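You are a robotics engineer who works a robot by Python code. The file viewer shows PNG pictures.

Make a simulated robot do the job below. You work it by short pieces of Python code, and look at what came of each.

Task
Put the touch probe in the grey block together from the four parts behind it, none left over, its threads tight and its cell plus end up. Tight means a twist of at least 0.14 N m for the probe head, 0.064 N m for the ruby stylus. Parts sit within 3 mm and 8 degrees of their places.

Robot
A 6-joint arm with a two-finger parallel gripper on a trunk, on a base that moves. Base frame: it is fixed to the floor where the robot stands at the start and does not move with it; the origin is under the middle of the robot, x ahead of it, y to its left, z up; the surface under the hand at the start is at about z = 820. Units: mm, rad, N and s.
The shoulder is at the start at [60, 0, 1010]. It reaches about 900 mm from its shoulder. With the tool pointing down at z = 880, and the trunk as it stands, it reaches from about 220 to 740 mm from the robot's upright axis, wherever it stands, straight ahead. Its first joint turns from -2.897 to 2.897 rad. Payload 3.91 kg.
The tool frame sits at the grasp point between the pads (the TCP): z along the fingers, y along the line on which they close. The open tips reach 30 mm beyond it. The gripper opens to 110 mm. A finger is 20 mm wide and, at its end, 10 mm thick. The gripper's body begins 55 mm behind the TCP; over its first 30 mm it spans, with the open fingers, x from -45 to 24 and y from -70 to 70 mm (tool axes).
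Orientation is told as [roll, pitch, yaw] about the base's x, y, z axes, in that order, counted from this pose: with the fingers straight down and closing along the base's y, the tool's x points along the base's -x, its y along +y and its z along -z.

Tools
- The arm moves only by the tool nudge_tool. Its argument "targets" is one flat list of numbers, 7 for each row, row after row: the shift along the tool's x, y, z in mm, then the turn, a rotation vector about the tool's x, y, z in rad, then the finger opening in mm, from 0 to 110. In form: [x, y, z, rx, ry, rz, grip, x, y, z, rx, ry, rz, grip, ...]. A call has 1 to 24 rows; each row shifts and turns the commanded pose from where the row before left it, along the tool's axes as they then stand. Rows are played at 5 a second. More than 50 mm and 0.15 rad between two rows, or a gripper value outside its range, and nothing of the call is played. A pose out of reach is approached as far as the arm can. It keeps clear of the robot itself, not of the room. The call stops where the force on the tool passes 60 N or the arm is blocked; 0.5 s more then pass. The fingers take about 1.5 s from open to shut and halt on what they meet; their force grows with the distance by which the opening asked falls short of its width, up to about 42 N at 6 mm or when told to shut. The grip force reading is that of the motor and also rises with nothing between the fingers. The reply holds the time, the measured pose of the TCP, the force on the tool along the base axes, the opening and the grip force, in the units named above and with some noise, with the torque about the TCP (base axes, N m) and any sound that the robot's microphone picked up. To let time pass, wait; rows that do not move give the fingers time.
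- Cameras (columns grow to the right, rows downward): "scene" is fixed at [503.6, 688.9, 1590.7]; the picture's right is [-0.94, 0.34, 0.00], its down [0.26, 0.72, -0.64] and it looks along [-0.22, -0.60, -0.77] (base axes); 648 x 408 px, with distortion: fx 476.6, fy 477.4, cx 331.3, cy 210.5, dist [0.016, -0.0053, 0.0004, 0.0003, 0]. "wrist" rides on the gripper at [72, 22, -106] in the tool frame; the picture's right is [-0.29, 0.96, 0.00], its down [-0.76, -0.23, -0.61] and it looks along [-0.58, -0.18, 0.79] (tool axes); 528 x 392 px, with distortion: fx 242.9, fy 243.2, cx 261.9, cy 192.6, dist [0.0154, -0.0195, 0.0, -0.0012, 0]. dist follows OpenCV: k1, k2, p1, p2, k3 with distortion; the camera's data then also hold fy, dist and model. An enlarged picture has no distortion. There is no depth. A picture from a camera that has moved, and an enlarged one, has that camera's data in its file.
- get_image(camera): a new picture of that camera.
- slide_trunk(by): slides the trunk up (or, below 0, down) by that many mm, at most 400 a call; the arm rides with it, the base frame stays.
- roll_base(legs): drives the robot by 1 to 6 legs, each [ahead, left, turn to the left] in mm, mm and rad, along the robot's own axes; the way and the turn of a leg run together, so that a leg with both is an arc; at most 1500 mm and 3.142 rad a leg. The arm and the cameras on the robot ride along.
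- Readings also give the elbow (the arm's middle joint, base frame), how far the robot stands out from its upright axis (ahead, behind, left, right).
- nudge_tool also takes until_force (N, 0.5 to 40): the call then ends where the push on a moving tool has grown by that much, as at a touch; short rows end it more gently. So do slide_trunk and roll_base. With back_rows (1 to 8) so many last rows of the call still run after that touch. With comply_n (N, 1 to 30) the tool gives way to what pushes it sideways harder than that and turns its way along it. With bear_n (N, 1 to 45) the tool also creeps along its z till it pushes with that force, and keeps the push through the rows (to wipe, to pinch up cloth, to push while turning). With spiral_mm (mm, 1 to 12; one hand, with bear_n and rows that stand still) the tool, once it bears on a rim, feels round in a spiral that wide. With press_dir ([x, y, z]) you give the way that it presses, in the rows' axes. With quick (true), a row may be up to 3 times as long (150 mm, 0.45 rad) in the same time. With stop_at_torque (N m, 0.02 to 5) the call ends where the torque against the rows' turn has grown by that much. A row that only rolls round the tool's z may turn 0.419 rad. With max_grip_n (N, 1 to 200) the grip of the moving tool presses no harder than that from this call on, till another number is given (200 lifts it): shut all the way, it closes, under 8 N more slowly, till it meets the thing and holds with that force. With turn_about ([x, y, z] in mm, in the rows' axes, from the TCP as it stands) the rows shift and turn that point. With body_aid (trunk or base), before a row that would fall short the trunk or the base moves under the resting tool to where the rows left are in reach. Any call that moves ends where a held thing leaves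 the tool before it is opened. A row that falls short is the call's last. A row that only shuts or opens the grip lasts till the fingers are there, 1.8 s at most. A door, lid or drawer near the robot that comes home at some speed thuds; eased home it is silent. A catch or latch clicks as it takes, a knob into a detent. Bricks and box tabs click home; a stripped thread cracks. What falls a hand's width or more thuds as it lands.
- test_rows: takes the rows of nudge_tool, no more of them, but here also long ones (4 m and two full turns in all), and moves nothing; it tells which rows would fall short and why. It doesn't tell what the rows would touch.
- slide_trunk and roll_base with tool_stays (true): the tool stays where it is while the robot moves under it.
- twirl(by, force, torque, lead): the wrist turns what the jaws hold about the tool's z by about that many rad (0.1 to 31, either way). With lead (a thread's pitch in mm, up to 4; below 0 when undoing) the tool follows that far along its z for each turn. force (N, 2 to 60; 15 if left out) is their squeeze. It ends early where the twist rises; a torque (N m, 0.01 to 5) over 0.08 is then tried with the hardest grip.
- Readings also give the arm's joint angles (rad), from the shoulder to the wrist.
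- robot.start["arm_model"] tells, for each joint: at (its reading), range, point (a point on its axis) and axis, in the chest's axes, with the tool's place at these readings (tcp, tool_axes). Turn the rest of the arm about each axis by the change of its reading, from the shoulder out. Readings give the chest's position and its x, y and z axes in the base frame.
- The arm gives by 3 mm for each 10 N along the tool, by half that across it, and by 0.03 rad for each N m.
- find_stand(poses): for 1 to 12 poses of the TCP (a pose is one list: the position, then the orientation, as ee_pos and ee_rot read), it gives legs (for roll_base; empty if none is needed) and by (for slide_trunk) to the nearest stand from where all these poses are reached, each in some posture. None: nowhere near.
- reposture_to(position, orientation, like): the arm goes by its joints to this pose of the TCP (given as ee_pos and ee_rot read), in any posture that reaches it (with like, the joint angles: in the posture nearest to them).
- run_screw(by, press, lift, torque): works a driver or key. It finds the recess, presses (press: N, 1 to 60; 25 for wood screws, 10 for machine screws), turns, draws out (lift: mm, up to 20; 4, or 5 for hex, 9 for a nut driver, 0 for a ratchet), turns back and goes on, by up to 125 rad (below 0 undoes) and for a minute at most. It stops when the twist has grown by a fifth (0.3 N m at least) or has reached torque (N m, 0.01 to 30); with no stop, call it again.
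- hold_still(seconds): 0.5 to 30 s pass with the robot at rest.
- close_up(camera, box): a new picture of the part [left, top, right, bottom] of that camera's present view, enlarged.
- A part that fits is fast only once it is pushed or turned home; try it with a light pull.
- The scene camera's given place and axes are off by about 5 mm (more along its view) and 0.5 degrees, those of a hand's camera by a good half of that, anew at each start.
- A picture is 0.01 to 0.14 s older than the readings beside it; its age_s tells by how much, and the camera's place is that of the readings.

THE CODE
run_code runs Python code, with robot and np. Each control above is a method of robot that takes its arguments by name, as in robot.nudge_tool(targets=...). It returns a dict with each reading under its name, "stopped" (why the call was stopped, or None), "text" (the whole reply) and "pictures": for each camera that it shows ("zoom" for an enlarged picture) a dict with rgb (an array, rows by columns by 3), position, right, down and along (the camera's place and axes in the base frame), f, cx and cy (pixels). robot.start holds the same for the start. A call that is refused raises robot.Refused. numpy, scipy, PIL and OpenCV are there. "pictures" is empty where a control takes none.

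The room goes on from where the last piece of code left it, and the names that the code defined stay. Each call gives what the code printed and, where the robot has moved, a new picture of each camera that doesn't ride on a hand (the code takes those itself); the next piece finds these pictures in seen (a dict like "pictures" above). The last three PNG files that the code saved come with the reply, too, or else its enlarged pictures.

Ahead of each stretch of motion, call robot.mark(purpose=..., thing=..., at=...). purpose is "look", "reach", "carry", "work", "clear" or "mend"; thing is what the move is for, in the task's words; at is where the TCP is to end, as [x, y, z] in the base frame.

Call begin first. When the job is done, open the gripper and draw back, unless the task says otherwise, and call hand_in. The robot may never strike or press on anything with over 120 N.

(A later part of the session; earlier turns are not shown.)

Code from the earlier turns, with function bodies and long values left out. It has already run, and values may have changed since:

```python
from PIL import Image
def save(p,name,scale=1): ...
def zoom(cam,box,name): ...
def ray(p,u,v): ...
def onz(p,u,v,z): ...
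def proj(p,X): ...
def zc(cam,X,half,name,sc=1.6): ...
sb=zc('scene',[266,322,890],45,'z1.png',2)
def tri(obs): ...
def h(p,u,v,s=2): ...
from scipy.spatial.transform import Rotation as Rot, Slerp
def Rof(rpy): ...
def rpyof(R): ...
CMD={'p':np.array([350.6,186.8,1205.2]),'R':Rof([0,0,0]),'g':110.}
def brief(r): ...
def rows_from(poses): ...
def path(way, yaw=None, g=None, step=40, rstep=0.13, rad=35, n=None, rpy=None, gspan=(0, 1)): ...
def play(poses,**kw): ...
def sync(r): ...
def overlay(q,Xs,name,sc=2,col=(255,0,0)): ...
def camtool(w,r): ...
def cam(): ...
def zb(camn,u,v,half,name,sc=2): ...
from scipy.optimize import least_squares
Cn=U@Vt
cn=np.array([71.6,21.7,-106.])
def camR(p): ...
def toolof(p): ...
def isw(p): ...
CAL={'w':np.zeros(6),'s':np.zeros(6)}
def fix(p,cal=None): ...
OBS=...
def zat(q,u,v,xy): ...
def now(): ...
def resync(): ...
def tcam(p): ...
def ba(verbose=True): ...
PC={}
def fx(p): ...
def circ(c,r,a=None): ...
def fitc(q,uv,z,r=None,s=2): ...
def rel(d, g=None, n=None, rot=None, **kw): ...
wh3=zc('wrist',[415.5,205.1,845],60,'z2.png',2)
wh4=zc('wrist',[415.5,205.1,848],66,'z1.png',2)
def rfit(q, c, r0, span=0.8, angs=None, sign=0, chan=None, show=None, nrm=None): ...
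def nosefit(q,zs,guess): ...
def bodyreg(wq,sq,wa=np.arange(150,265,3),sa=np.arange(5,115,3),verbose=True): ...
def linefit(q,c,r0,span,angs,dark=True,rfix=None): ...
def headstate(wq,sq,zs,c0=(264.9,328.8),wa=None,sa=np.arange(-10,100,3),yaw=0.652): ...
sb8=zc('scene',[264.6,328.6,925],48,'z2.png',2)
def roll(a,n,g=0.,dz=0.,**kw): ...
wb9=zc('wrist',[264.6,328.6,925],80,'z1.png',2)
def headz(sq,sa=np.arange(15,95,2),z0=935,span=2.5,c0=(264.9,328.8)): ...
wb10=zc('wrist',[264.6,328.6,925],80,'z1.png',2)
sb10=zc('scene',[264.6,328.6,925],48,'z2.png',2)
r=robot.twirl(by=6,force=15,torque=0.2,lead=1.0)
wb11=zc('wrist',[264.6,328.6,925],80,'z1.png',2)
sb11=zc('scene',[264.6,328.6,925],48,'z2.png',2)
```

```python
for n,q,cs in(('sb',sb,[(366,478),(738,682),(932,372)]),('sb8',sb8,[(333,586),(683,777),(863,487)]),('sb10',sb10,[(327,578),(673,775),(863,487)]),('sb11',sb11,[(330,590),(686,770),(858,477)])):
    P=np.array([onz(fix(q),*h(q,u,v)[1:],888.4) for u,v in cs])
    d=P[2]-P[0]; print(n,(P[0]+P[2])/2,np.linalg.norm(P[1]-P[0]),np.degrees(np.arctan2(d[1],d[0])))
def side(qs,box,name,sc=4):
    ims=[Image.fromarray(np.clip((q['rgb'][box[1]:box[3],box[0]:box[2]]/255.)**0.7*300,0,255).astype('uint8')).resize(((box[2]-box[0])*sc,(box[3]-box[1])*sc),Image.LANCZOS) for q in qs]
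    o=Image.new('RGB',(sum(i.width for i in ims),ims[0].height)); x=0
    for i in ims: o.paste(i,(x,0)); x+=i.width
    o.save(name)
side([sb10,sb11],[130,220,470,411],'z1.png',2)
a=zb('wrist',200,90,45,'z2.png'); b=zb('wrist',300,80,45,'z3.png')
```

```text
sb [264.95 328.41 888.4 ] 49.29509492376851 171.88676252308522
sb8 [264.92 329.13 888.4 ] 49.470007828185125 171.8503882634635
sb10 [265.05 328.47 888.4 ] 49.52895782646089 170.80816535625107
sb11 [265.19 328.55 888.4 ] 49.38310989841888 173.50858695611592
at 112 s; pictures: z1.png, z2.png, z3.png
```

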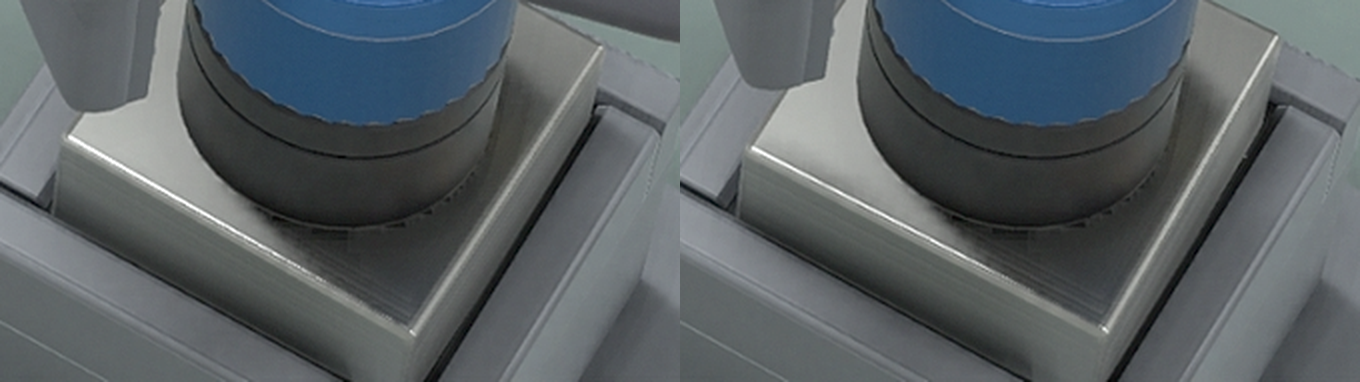

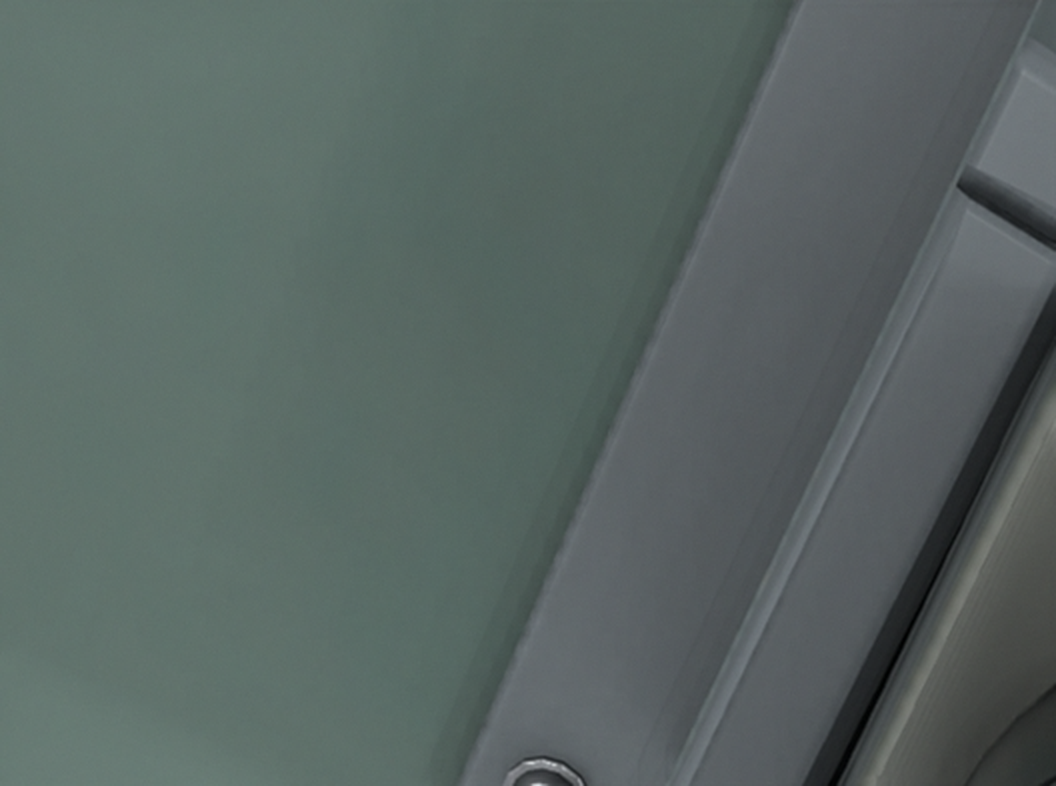

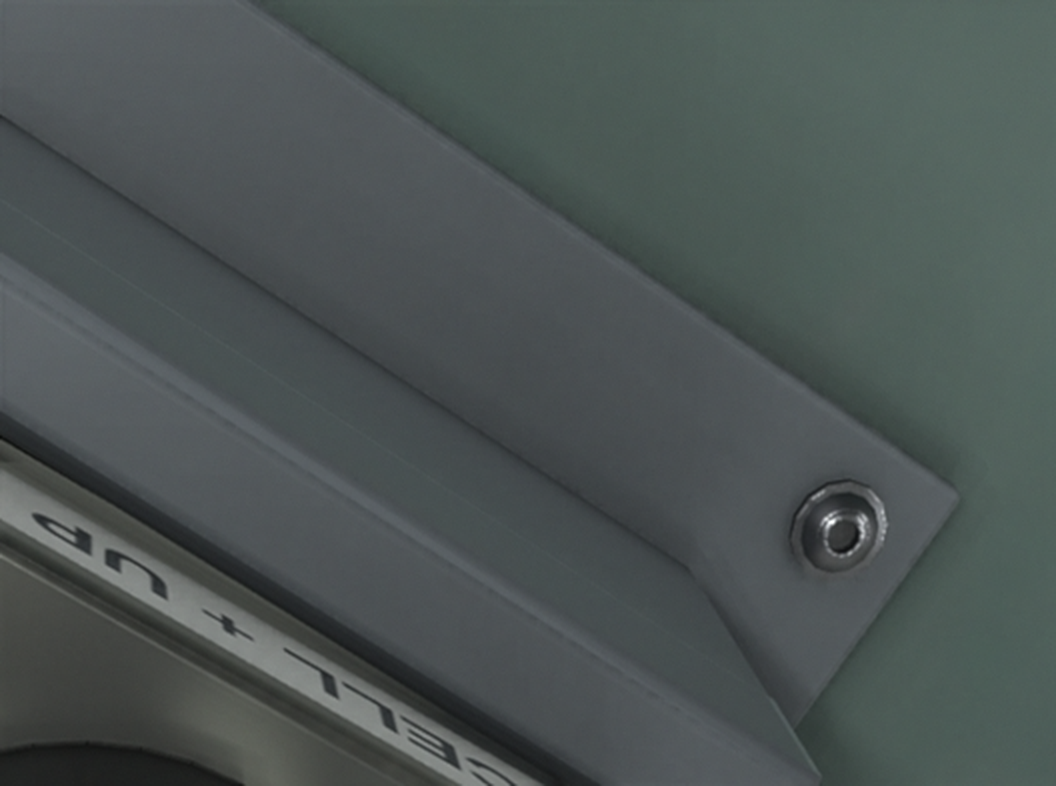

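```python
t,R=toolof(wb11)
CMD['p']=(t+np.array(r['ee_pos']))/2; CMD['R']=Rof((np.array(r['ee_rot'])+rpyof(R))/2); CMD['g']=60.
print(CMD['p'],rpyof(CMD['R'])*1000)
robot.mark(purpose='reach',thing='ruby stylus',at=[394.8,388.6,865])
ps=path([CMD['p']+[0,0,52],[394.8,388.6,990],[394.8,388.6,914]],yaw=1.47,g=30,step=30,rad=50,gspan=(0.3,0.9))
for p in ps: print(p[0],p[2])
r=play(ps)
w5=cam(); save(w5,'w.png',2); print(toolof(w5)[0],rpyof(toolof(w5)[1])*1000)
ws2=zc('wrist',[394.8,388.6,853],55,'z1.png',2)
sb12=zc('scene',[264.6,328.6,935],36,'z2.png',2)
```

```text
[265.06 328.31 950.13] [   1.93   16.43 1472.22]
[265.06 328.31 955.87] 60.0
[265.15 328.35 973.06] 60.0
[275.67 333.24 996.41] 60.0
[301.45 345.22 998.73] 56.81818181818182
[327.66 357.4  996.28] 52.27272727272727
[353.86 369.58 993.83] 47.727272727272734
[379.22 381.36 987.3 ] 43.18181818181819
[393.73 388.1  964.24] 38.63636363636364
[394.8  388.6  936.93] 34.090909090909086
[394.8  388.6  919.73] 30.0
[394.8 388.6 914. ] 30.0
{'t': 114.1, 'stopped': None, 'ee_pos': [396.0, 390.0, 913.2], 'ee_rot': [0.003, -0.003, 1.472], 'force': [-1.7, 0.1, 0.1], 'ft_torque': [0.03, 0.02, 0.0], 'width': 29.5, 'finger_force': 0.1}
   joint angles: [-0.857, 0.75, 0.0, 1.288, 0.005, 1.101, -0.618]
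   joints allow a turn about the tool's z of: [3.491, -2.269]
   cmd [394.8 388.6 914. ] err [ 1.2  1.4 -0.8]
[396.81 389.96 912.09] [   1.81   -5.94 1472.29]
at 114 s; pictures: scene, w.png, z1.png, z2.png
```

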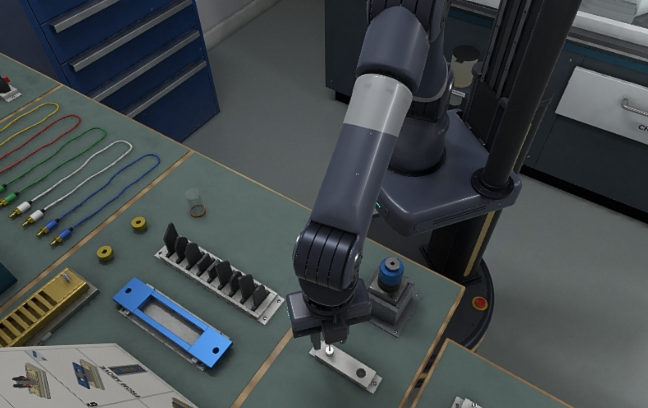

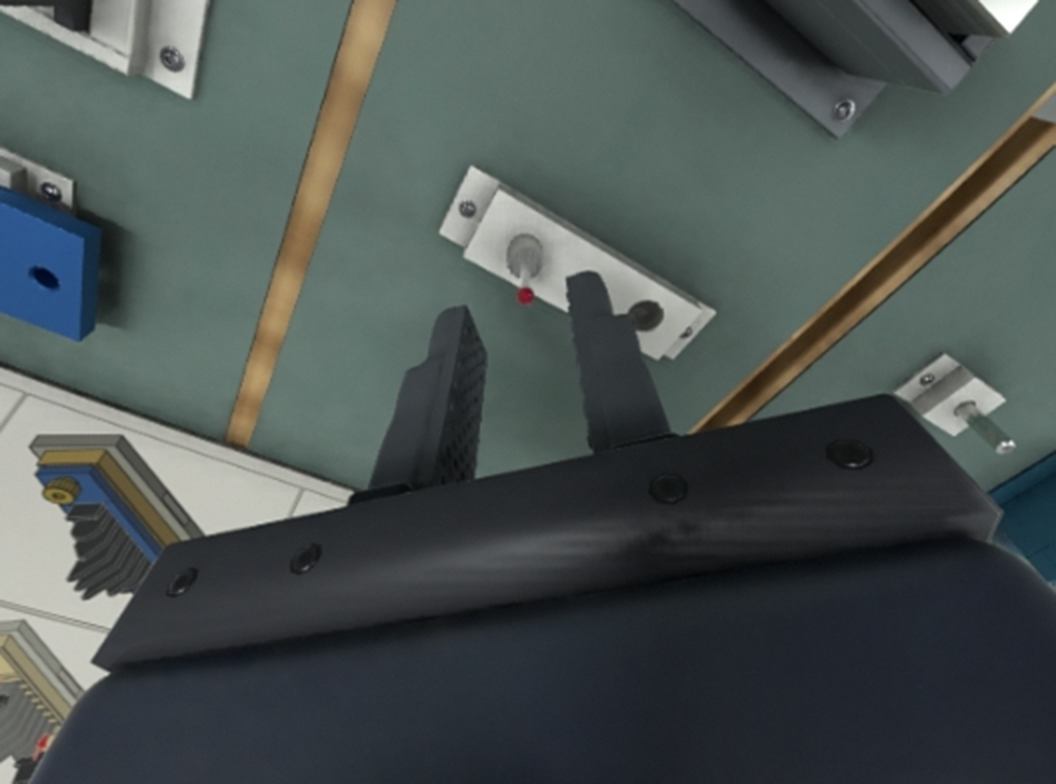

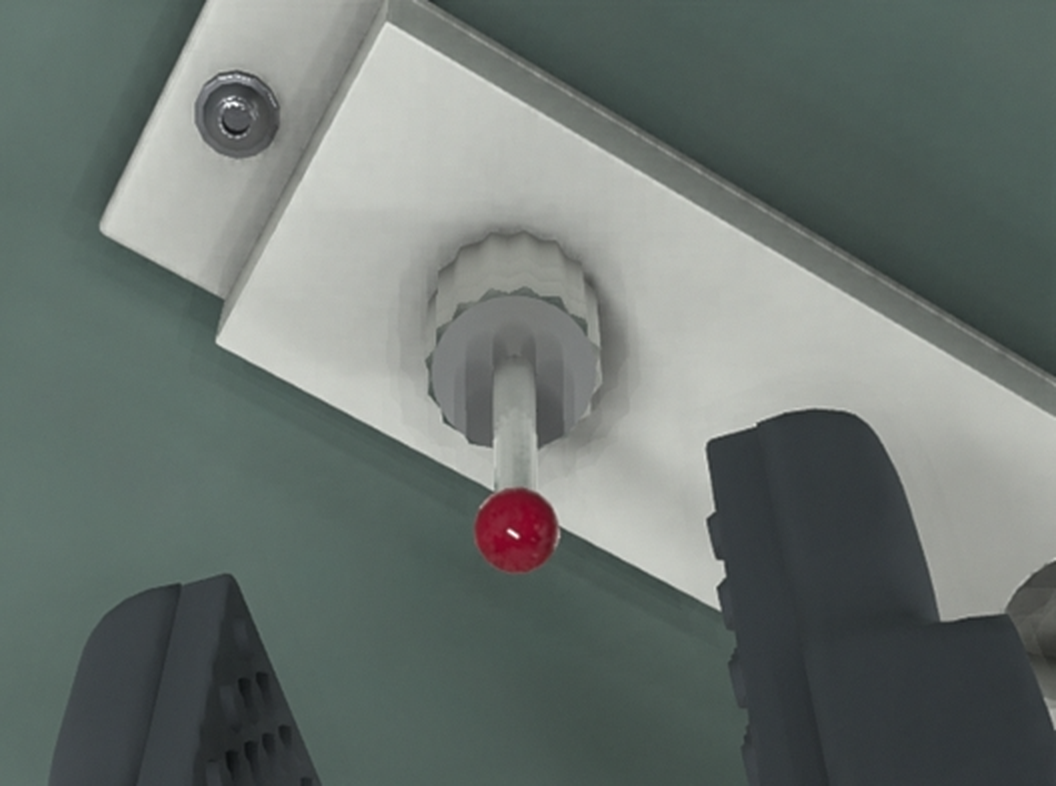

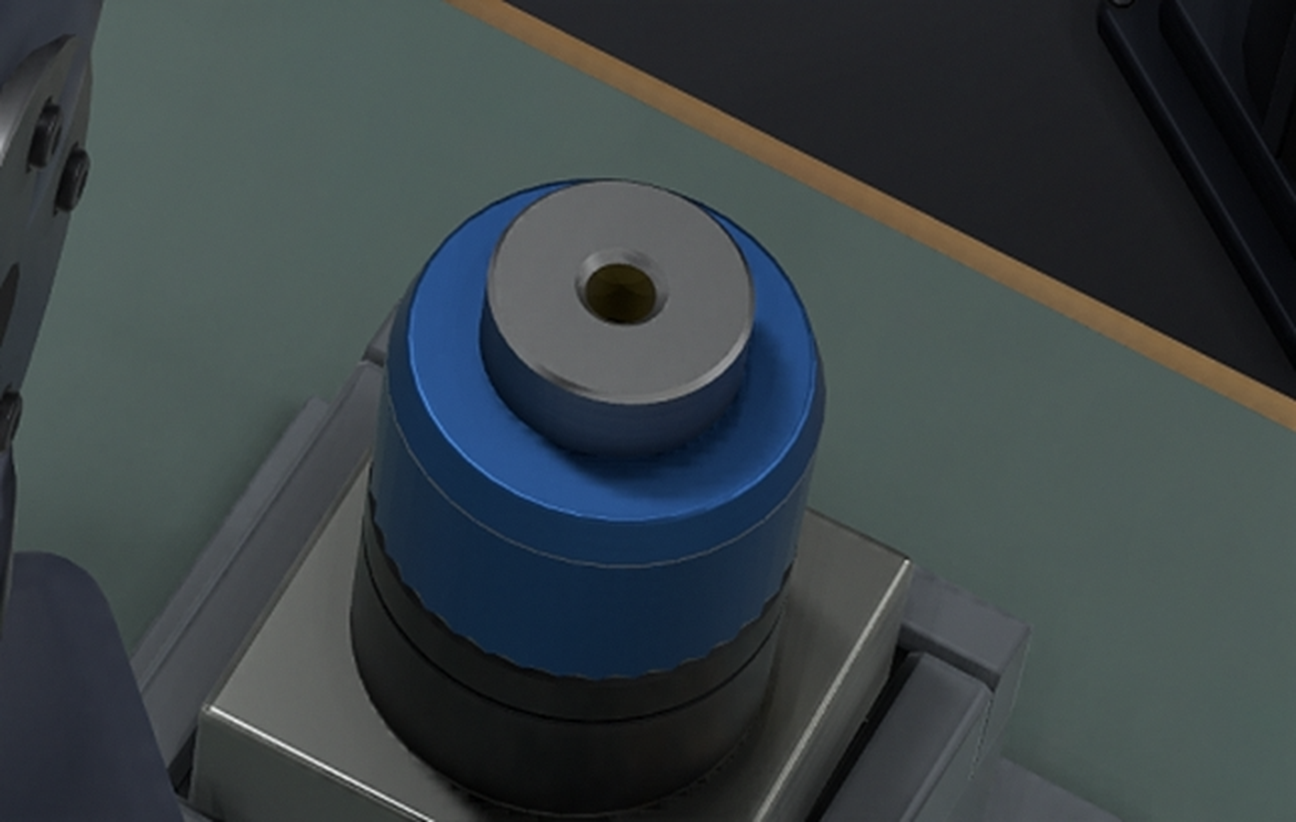

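```python
OBS['rackA'].append(h(ws2,386,22));OBS['rackB'].append(h(ws2,215,342));OBS['plateB'].append(h(ws2,99,230));OBS['screwA'].append(h(ws2,235,118))
OBS['ruby'].append(h(ws2,517,530));OBS['collar'].append(h(ws2,515,370))
OBS['bscrew'].append(h(wb11,107,144));OBS['bscrew2']+=[h(wb10,134,100),h(wb9,152,184)]
OBS['hole']=[h(sb12,620,286),h(wb11,503,526),h(wb10,547,545)]
OBS['headtop']+=[h(wh3,530,467),h(wh4,532,474)]
PN=[0.7,0.002]
X=ba()
def tooltrue(p):
    q=fx(p); M=np.array([q['right'],q['down'],q['along']]).T; R=M@(Rot.from_rotvec(CAL['w'][3:]).as_matrix()@Cn).T
    return q['position']-R@(cn+CAL['w'][:3]),R
t,R=tooltrue(ws2); print(t,rpyof(R)*1000,X['collar']-t)
for q in(wb10,wb11): t_,R_=tooltrue(q); print(t_,R_.T@(X['hole']-t_))
```

```text
rms 0.41890748616780604 1.6053939853648964 [ 0.4   0.2  -0.36  0.21  0.6  -0.22  0.49 -0.21  0.57 -0.48 -1.16  0.45
 -0.69 -0.53  0.21 -0.07]
w [1.23 0.07 1.82] [-1.67 -2.61 -0.97] sd [0.31 0.24 0.7 ] [1.3  1.81 1.13]
s [-1.65  4.02 -0.55] [ 1.54 -2.23 -1.14]
fing [ 9.68  0.86 29.75] [0.07 0.09 0.66]
[ 192.3  301.9 1087.2] [ 0.04 -0.8   0.01 -1.27  0.37 -0.74]
[ 237.2  259.7 1057.2] [-0.23  1.19  0.17  2.42  0.47  1.01]
[ 279.4  208.  1311.1] [ 0.44  0.05 -0.49 -0.07 -1.7  -0.36]
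[288.1 408.4 975.2] [-0.77  0.   -0.37 -0.5   1.11  0.55]
[ 289.4  405.9 1034.1] [ 0.78  0.19 -0.71  1.19 -0.66 -0.06]
[290.  408.7 974.7] [ 0.32  0.17  0.14 -0.44 -0.38  0.47]
[ 290.8  401.  1052. ] [-0.89 -0.23  0.6  -0.09  0.95 -0.72]
[ 300.   394.8 1054.2] [-0.17  0.32 -0.01  0.59  0.31 -0.33]
[343.7 178.  962.9] [ 0.43 -0.48  0.17 -0.38 -0.47 -0.38]
[ 346.7  179.1 1010.2] [ 0.32 -0.3   0.09 -0.36 -0.45 -0.24]
[ 368.3  320.2 1017.7] [-0.23 -0.18  0.42 -0.34  0.39 -0.67]
rackA [395.65 364.04 831.43] [0.37 0.32 0.93]
rackB [419.32 382.01 831.39] [0.4  0.35 0.93]
rackC [358.87 461.5  831.14] [0.38 0.4  0.96]
rackD [335.25 443.49 831.04] [0.35 0.38 0.97]
plateA [402.84 354.47 821.97] [0.38 0.33 0.95]
plateB [426.47 372.41 822.4 ] [0.41 0.35 0.95]
plateC [327.86 453.01 821.06] [0.35 0.4  0.99]
plateD [351.72 471.1  821.6 ] [0.45 0.55 1.32]
ruby [395.32 388.67 870.85] [0.36 0.32 0.86]
collar [395.33 388.67 844.38] [0.37 0.33 0.9 ]
nub [359.04 436.55 847.71] [0.36 0.36 0.91]
screwA [411.2  367.89 824.22] [0.39 0.33 0.94]
screwB [343.35 457.44 823.84] [0.36 0.4  0.97]
bscrew [326.03 319.32 823.89] [0.32 0.35 1.04]
headtop [416.21 204.97 854.9 ] [0.44 0.34 0.93]
headshoulder [416.12 204.9  844.18] [0.45 0.38 1.  ]
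captop [547.     0.26 878.38] [0.85 0.81 1.28]
capring [546.91   0.84 825.99] [0.86 0.83 1.42]
steelC [230.74 333.08 887.02] [0.34 0.36 0.98]
steelB [270.34 363.21 887.85] [0.32 0.34 0.92]
bscrew2 [205.3  336.42 824.19] [0.41 0.4  1.17]
bscrew3 [273.72 388.3  824.01] [0.37 0.39 1.08]
bpl [195.92 337.82 821.53] [0.44 0.42 1.22]
hole [265.48 328.05 946.74] [0.3  0.36 0.85]
[396.58 389.73 912.47] [   2.17   -5.57 1471.61] [ -1.25  -1.06 -68.09]
[266.19 328.31 947.61] [-0.27 -0.71  0.88]
[265.17 328.5  950.29] [ 0.37 -0.36  3.55]
at 114 s; pictures: none, as the robot has not moved
```

```python
r=play(path([CMD['p']+[-1.1,-0.9,-47.5]],g=21,step=16))
ws3=zc('wrist',[395.3,388.7,852],60,'z1.png',2); print(toolof(ws3)[0])
ss3=zc('scene',[395.3,388.7,845],36,'z2.png',2)
```

```text
{'t': 115.6, 'stopped': None, 'ee_pos': [395.2, 388.7, 866.0], 'ee_rot': [0.004, 0.0, 1.472], 'force': [-0.6, -0.9, -0.2], 'ft_torque': [0.01, -0.01, -0.01], 'width': 20.9, 'finger_force': 0.2}
   joint angles: [-0.857, 0.822, 0.0, 1.325, 0.003, 0.995, -0.618]
   joints allow a turn about the tool's z of: [3.491, -2.269]
   cmd [393.7 387.7 866.5] err [ 1.5  1.  -0.5]
[395.73 388.51 866.13]
at 116 s; pictures: scene, z1.png, z2.png
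```

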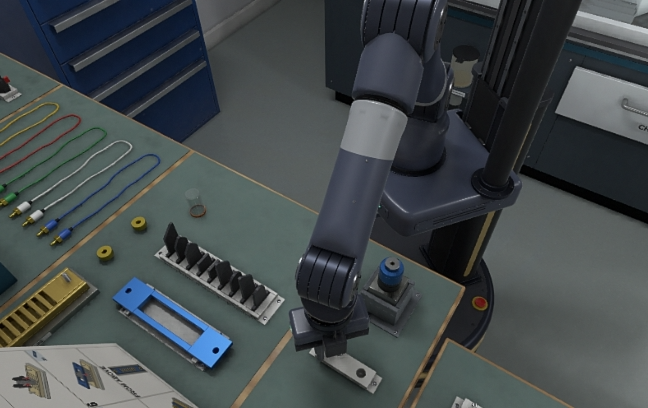

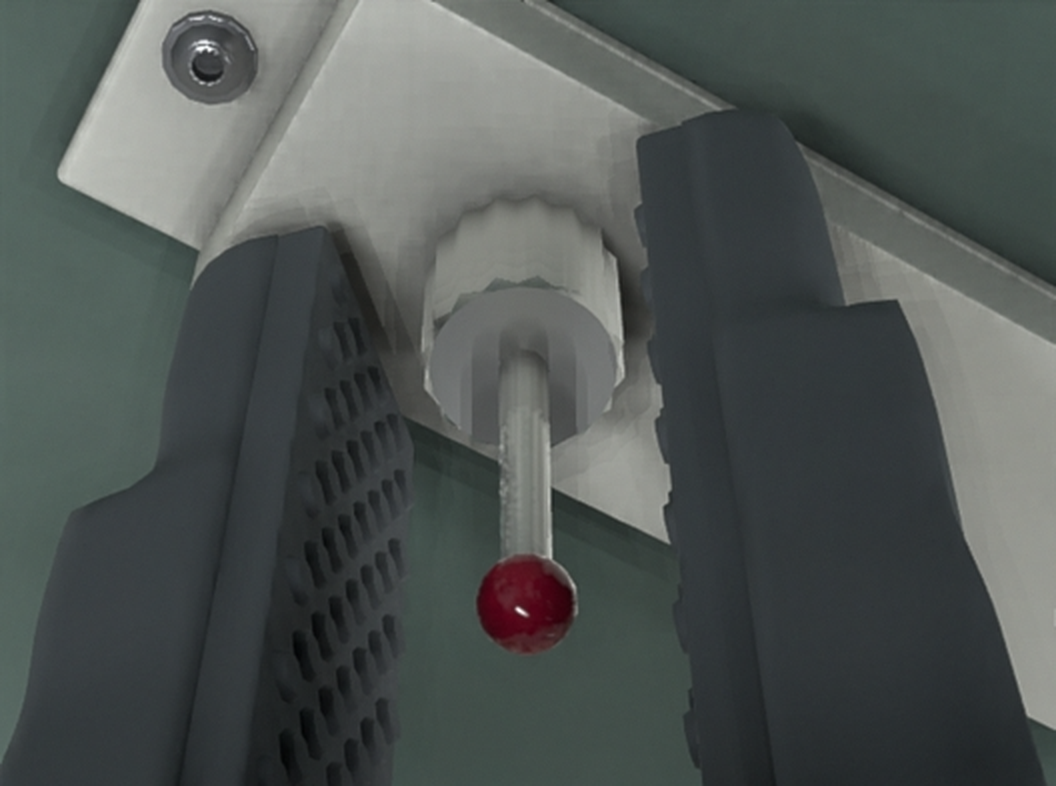

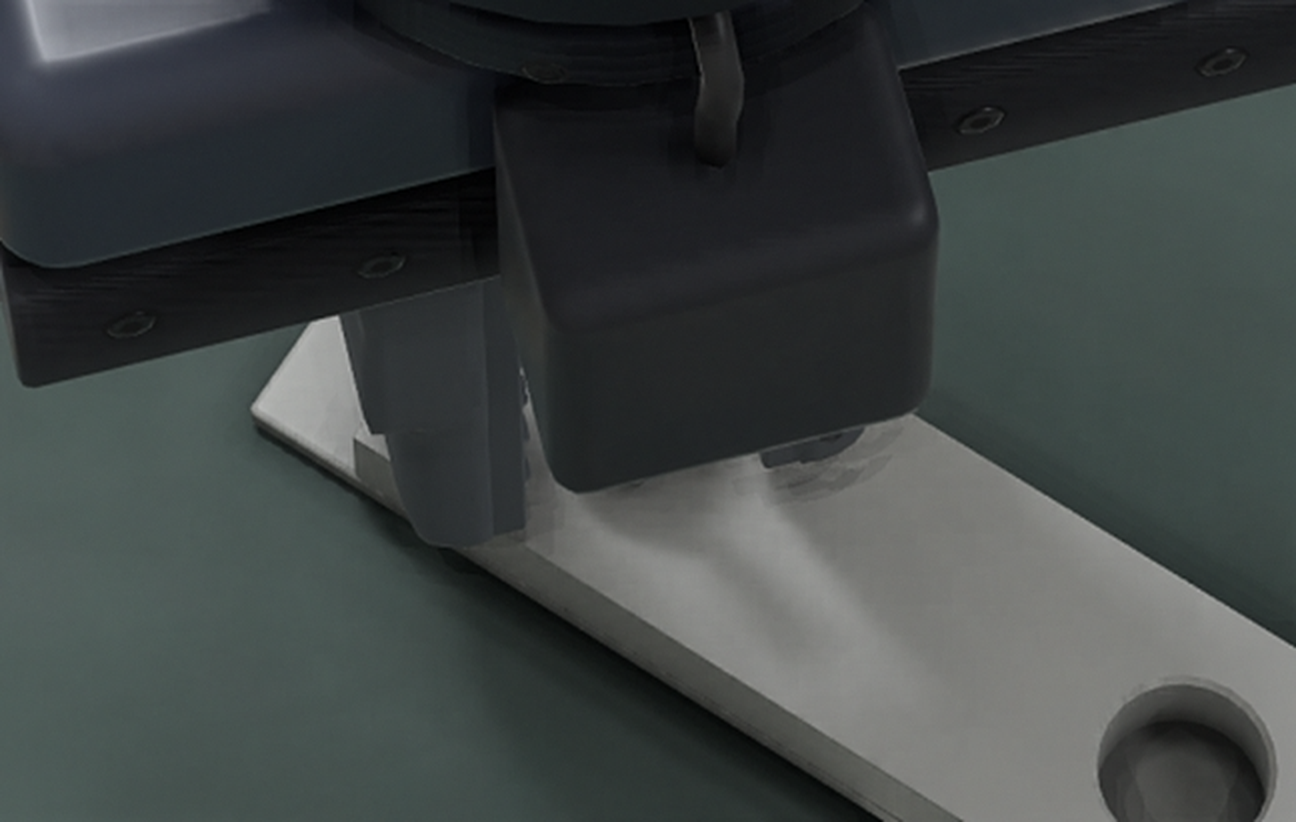

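```python
def reg(p,obs,sp=0.7,sr_=0.002):
    q0=fix(p)
    def mk(x):
        q=dict(q0); q['position']=q0['position']+x[:3]; M=Rot.from_rotvec(x[3:]).as_matrix()
        for kk in('right','down','along'): q[kk]=M@q0[kk]
        return q
    def f(x):
        q=mk(x); return np.r_[np.concatenate([(proj(q,P)[0]-h(p,u,v)[1:])/0.7 for P,u,v in obs]),x[:3]/sp,x[3:]/sr_]
    o=least_squares(f,np.zeros(6),x_scale=[1,1,1,1e-3,1e-3,1e-3]); PC[tuple(p['position'])]=o.x; print('reg',o.x*[1,1,1,1e3,1e3,1e3],o.fun[:-6]); return mk(o.x)
reg(ws3,[(X['ruby'],527,604),(X['collar'],523,366),(X['screwA'],207,65),(X['plateB'],56,178)])
t,R=tooltrue(ws3); print(t,R.T@(X['collar']-t),R.T@(X['ruby']-t))
```

```text
reg [-0.15 -0.32 -0.5  -0.03 -0.02  0.58] [-0.04 -0.39 -0.08  0.3  -0.19 -0.95  0.34  1.05]
[395.54 388.2  865.63] [-0.4   0.13 21.25] [-0.45  0.29 -5.23]
at 116 s; pictures: none, as the robot has not moved
```

```python
r=play([(CMD['p'],CMD['R'],0.)],max_grip_n=22)
ws4=zc('wrist',[395.3,388.7,852],60,'z3.png',2)
if 11<r['width']<16:
    robot.mark(purpose='carry',thing='ruby stylus',at=[265.4,328.1,984])
    ps=path([CMD['p']+[0,0,136],[264.3,327.3,1001]],yaw=1.47,step=26,rad=60)
    for p in ps: print(p[0],p[2])
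    r=play(ps)
    ws5=zc('wrist',[265.4,328.1,965],64,'z1.png',2); print(toolof(ws5)[0])
    ss5=zc('scene',[265.4,328.1,955],36,'z2.png',2)
```

```text
{'t': 116.4, 'stopped': None, 'ee_pos': [394.7, 388.7, 866.3], 'ee_rot': [0.004, -0.002, 1.472], 'force': [-0.9, 1.1, 2.7], 'ft_torque': [0.02, 0.0, 0.02], 'width': 12.2, 'finger_force': 21.2}
   mean force: [-0.17, 0.11, 0.88]
   joint angles: [-0.857, 0.82, 0.0, 1.326, 0.005, 0.991, -0.618]
   joints allow a turn about the tool's z of: [3.491, -2.269]
   cmd [393.7 387.7 866.5] err [ 1.   1.  -0.2]
[393.7  387.7  870.77] 0.0
[393.7 387.7 883.6] 0.0
[393.7  387.7  904.97] 0.0
[393.7  387.7  930.53] 0.0
[392.8  387.28 956.03] 0.0
[385.34 383.8  979.98] 0.0
[367.94 375.67 996.2 ] 0.0
[ 345.47  365.19 1001.62] 0.0
[ 322.31  354.38 1001.67] 0.0
[ 299.15  343.57 1001.4 ] 0.0
[ 279.79  334.53 1001.18] 0.0
[ 268.17  329.11 1001.04] 0.0
[ 264.3  327.3 1001. ] 0.0
{'t': 119.3, 'stopped': None, 'ee_pos': [264.0, 326.2, 1000.1], 'ee_rot': [0.004, -0.002, 1.47], 'force': [-0.1, 0.0, -0.1], 'ft_torque': [0.01, -0.02, 0.02], 'width': 12.1, 'finger_force': 21.7}
   joint angles: [-1.011, 0.318, 0.0, 1.655, 0.005, 1.168, -0.463]
   joints allow a turn about the tool's z of: [3.316, -2.443]
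   cmd [ 264.3  327.3 1001. ] err [-0.3 -1.1 -0.9]
[ 263.47  325.97 1000.29]
at 119 s; pictures: scene, z3.png, z1.png, z2.png
```

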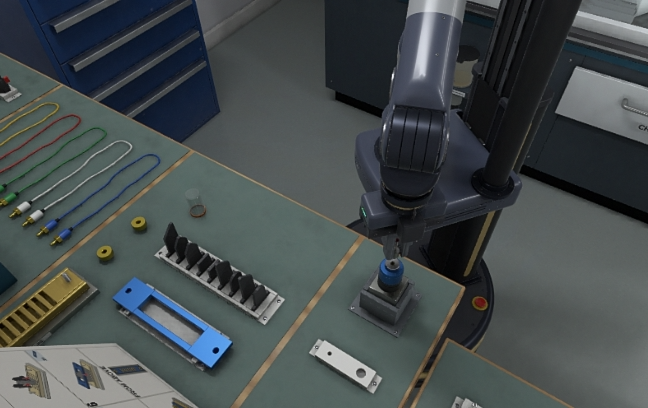

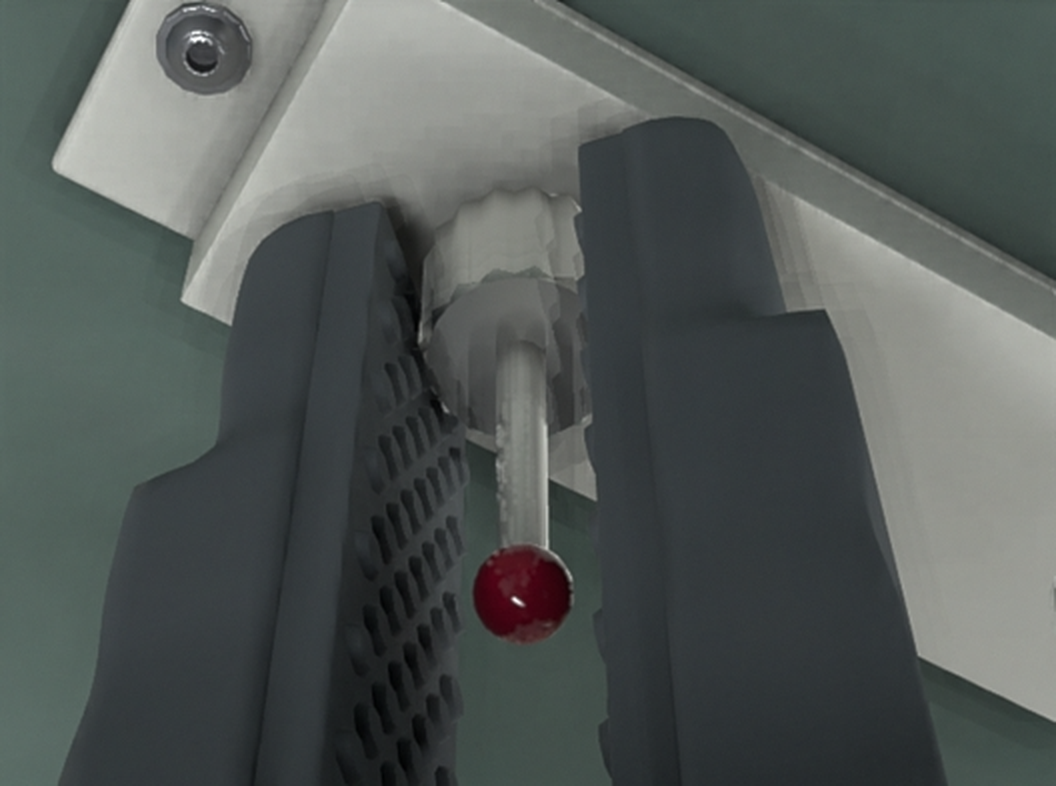

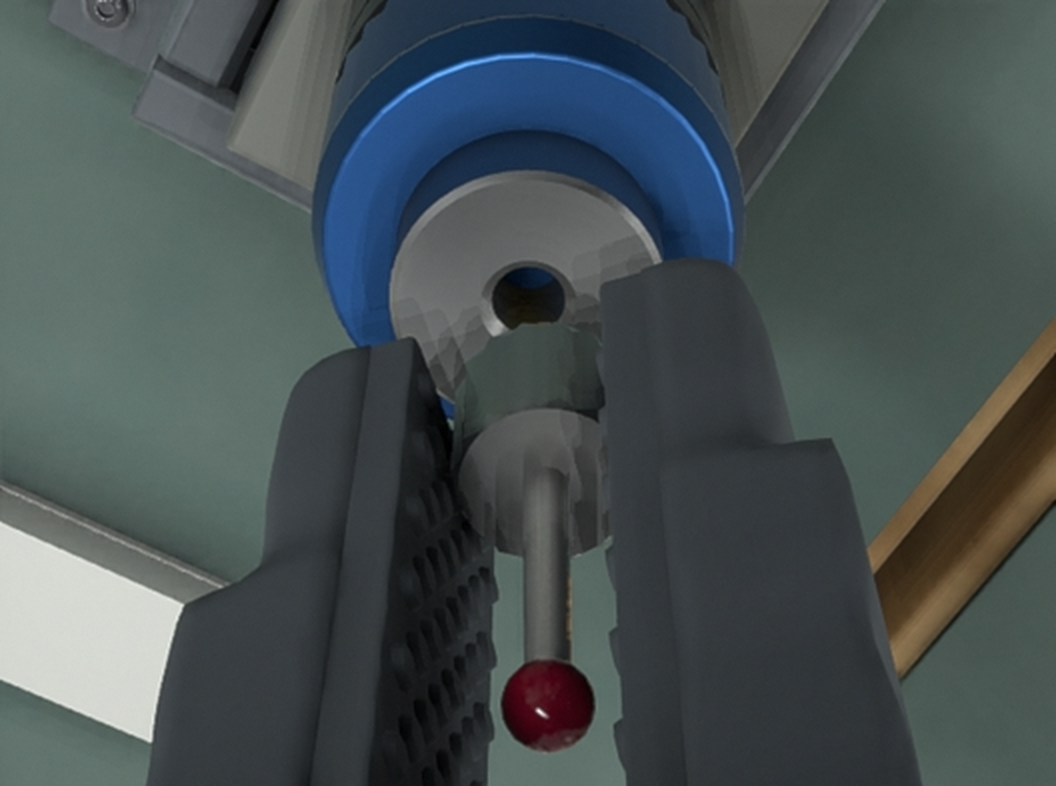

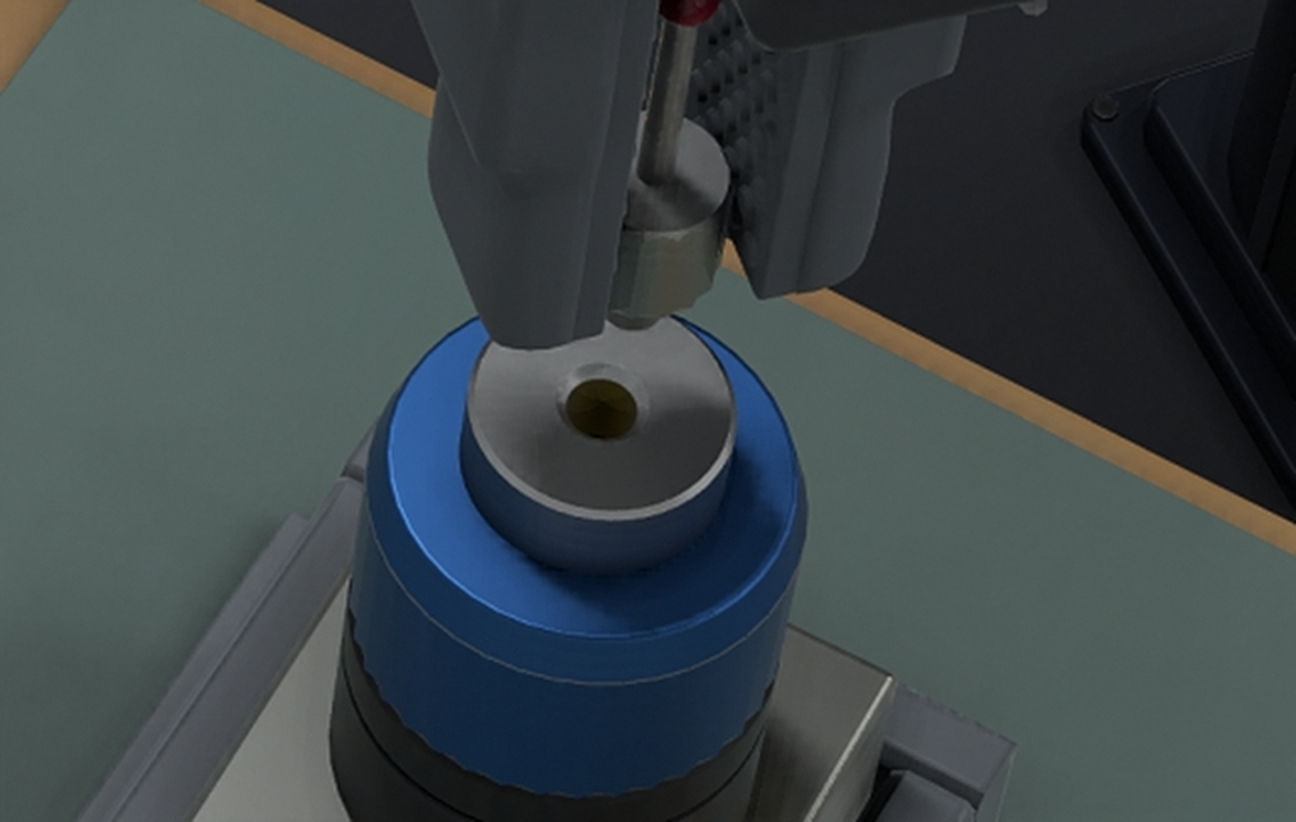

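```python
Q=reg(ws5,[(X['hole'],528,303),(X['bscrew'],106,8)]); S=fix(ss5)
print(rfit(Q,X['hole'],4.15,.5,sign=1,angs=np.arange(150,350,5)),rfit(S,X['hole'],11.8,.5,sign=-1,angs=np.arange(-30,150,5)),(proj(S,X['hole'])+.5)*2-.5)
C,e=tri([(Q,*h(ws5,544,482)[1:]),(S,*h(ss5,655,173)[1:])]); print(C,e)
t,R=tooltrue(ws5); print(t,R.T@(C-t))
print('ruby',onz(Q,*h(ws5,548,705)[1:],C[2]+26.47))
for L in(5,6,7,8): print(L,fitc(S,[(633,329),(612,323),(655,323)],C[2]-13-L,2.6)[0])
```

```text
reg [-0.04  0.51  0.89 -1.93  0.74 -1.45] [ 0.25  0.96 -0.31 -1.19]
(array([265.55, 328.2 ,   4.23]), 0.031180745913666374) (array([265.55, 328.33,  12.04]), 0.020796821845712188) [[601.24 402.15]]
[263.43 326.69 979.52] [0.17, 0.17]
[ 263.45  326.24 1001.02] [-0.41  0.   21.5 ]
ruby [ 263.5   326.75 1005.99]
5 [264.13 328.11   2.6 ]
6 [263.76 327.53   2.6 ]
7 [263.38 326.96   2.6 ]
8 [263.   326.38   2.6 ]
at 119 s; pictures: none, as the robot has not moved
```

```python
r=rel([2.0,1.5,-10],n=3)
ws6=zc('wrist',[265.4,328.1,962],64,'z1.png',2); print(toolof(ws6)[0])
ss6=zc('scene',[265.4,328.1,955],36,'z2.png',2)
```

```text
{'t': 120.3, 'stopped': None, 'ee_pos': [266.8, 326.9, 991.3], 'ee_rot': [0.004, -0.001, 1.47], 'force': [0.3, 0.8, -0.1], 'ft_torque': [0.01, 0.0, 0.0], 'width': 12.1, 'finger_force': 21.4}
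   joint angles: [-1.004, 0.339, 0.0, 1.662, 0.005, 1.141, -0.469]
   joints allow a turn about the tool's z of: [3.491, -2.443]
   cmd [266.3 328.8 991. ] err [ 0.5 -1.9  0.3]
[267.06 326.5  992.  ]
at 120 s; pictures: scene, z1.png, z2.png
```

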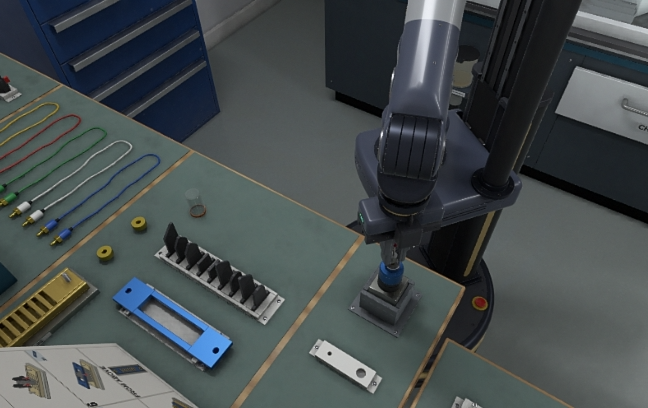

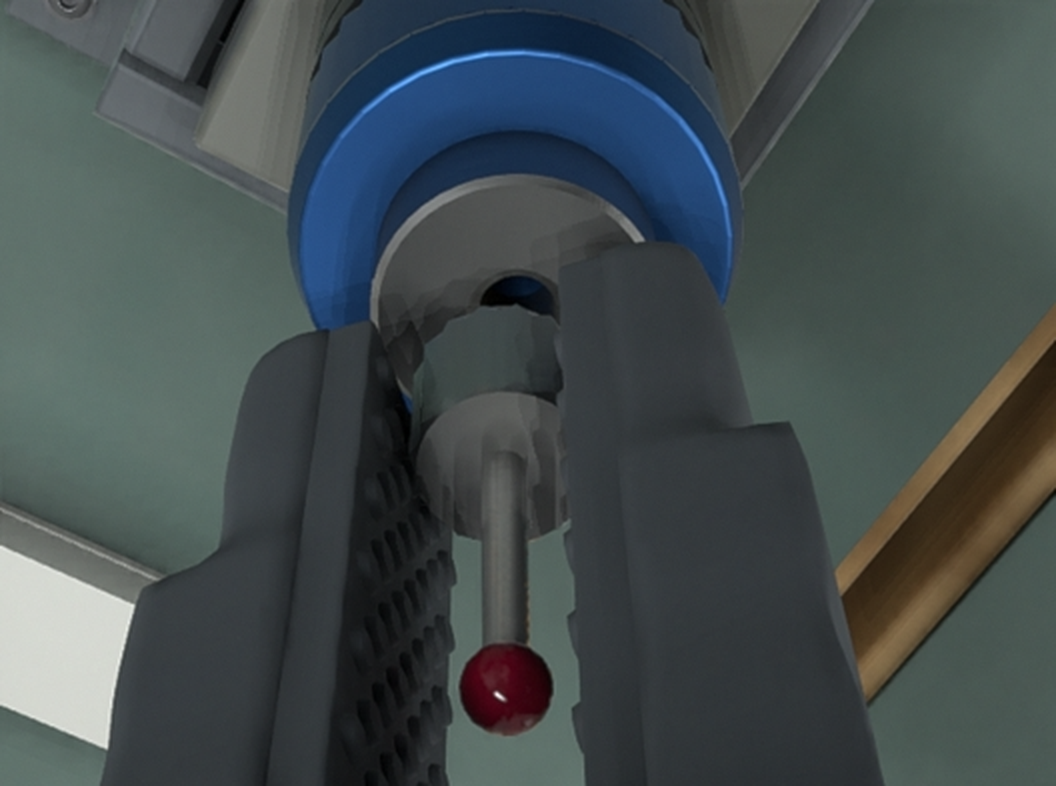

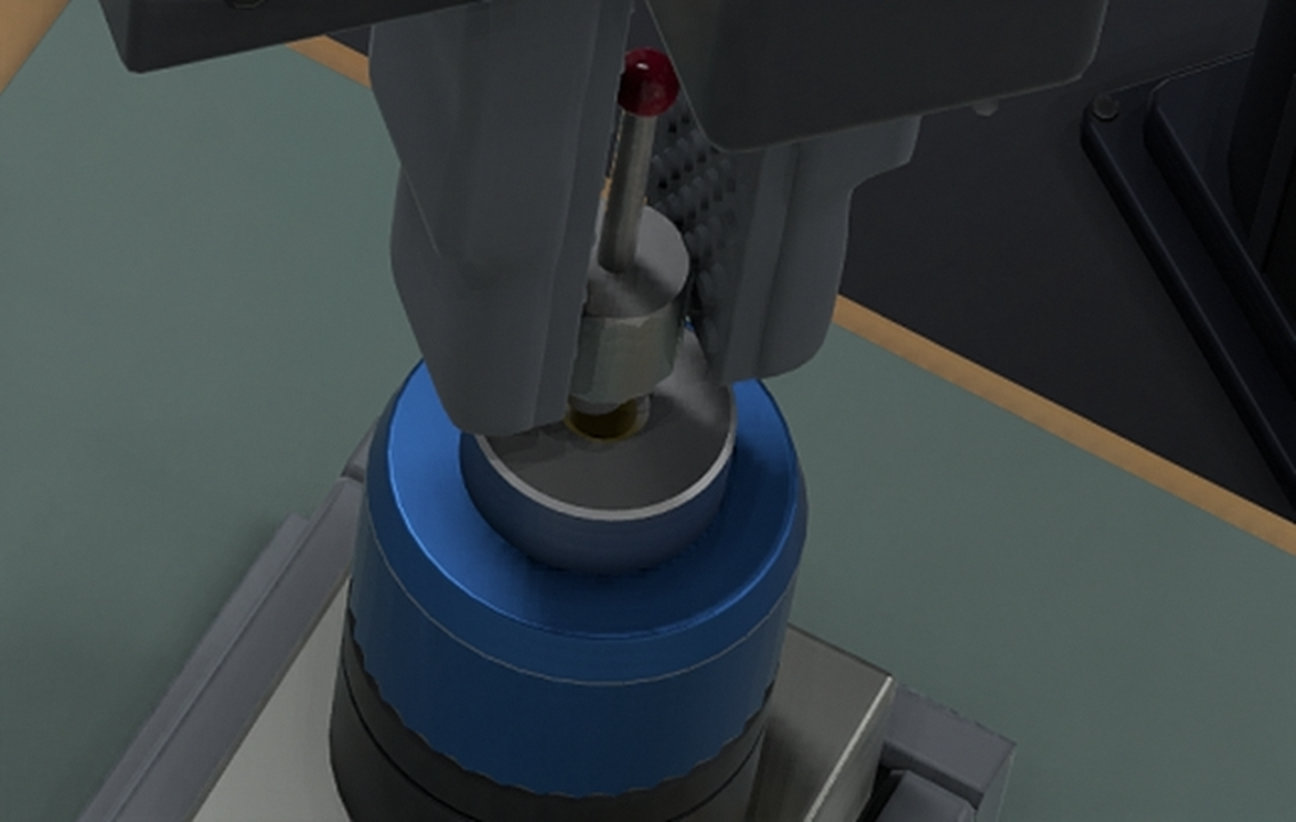

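```python
HZ=X['hole'][2]-14.9
cref=linefit(fx(ws5),[*X['hole'][:2],HZ],19.8,.8,np.arange(205,300,3),False,rfix=19.8)[0]; print(cref)
def regw(wq,dy=0):
    Q=fix(wq); c=[*X['hole'][:2]]
    for sp in(2.5,.7): c=linefit(Q,[*c[:2],HZ],19.8,sp,np.arange(205,300,3)+dy,False,rfix=19.8)[0]
    Q['position']=Q['position']+np.r_[cref[:2]-c[:2],0]; print('shift',cref[:2]-c[:2]); return Q
Q=regw(ws6); S=fix(ss6)
print(tri([(Q,*h(ws6,503,467)[1:]),(S,*h(ss6,616,260)[1:])]),tri([(Q,*h(ws6,506,689)[1:]),(S,*h(ss6,646,82)[1:])]),X['hole'])
```

```text
[265.43 327.87  19.8 ]
shift [-1.37  1.76]
(array([266.31, 328.67, 970.33]), [0.51, 0.51]) (array([266.3 , 328.6 , 996.85]), [0.55, 0.55]) [265.48 328.05 946.74]
at 120 s; pictures: none, as the robot has not moved
```

```python
p1=CMD['p']+[-0.9,-0.4,-1.0]
r=play([(p1,CMD['R'],0.)]+[(p1+[0,0,-1.3*k],CMD['R'],0.) for k in range(1,9)],until_force=4)
ws7=zc('wrist',[265.4,328.1,960],64,'z1.png',2); print(toolof(ws7)[0])
ss7=zc('scene',[265.4,328.1,955],36,'z2.png',2)
```

```text
{'t': 121.9, 'stopped': "stopped in row 6: the force on the tool changed by as much as was asked; the commanded pose now lies on the row's line, as far along as the tool got", 'ee_pos': [265.7, 328.1, 986.0], 'ee_rot': [0.004, -0.002, 1.47], 'force': [-0.2, -0.7, -0.5], 'ft_torque': [0.0, -0.01, 0.03], 'width': 12.1, 'finger_force': 21.5}
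   joint angles: [-1.007, 0.342, 0.0, 1.667, 0.005, 1.129, -0.466]
   joints allow a turn about the tool's z of: [3.316, -2.443]
   stopped in row 6: the force on the tool changed by as much as was asked; the commanded pose now lies on the row's line, as far along as the tool got
   cmd [265.4 328.4 979.6] err [ 0.3 -0.3  6.4]
[266.31 325.79 986.93]
at 122 s; pictures: scene, z1.png, z2.png
```

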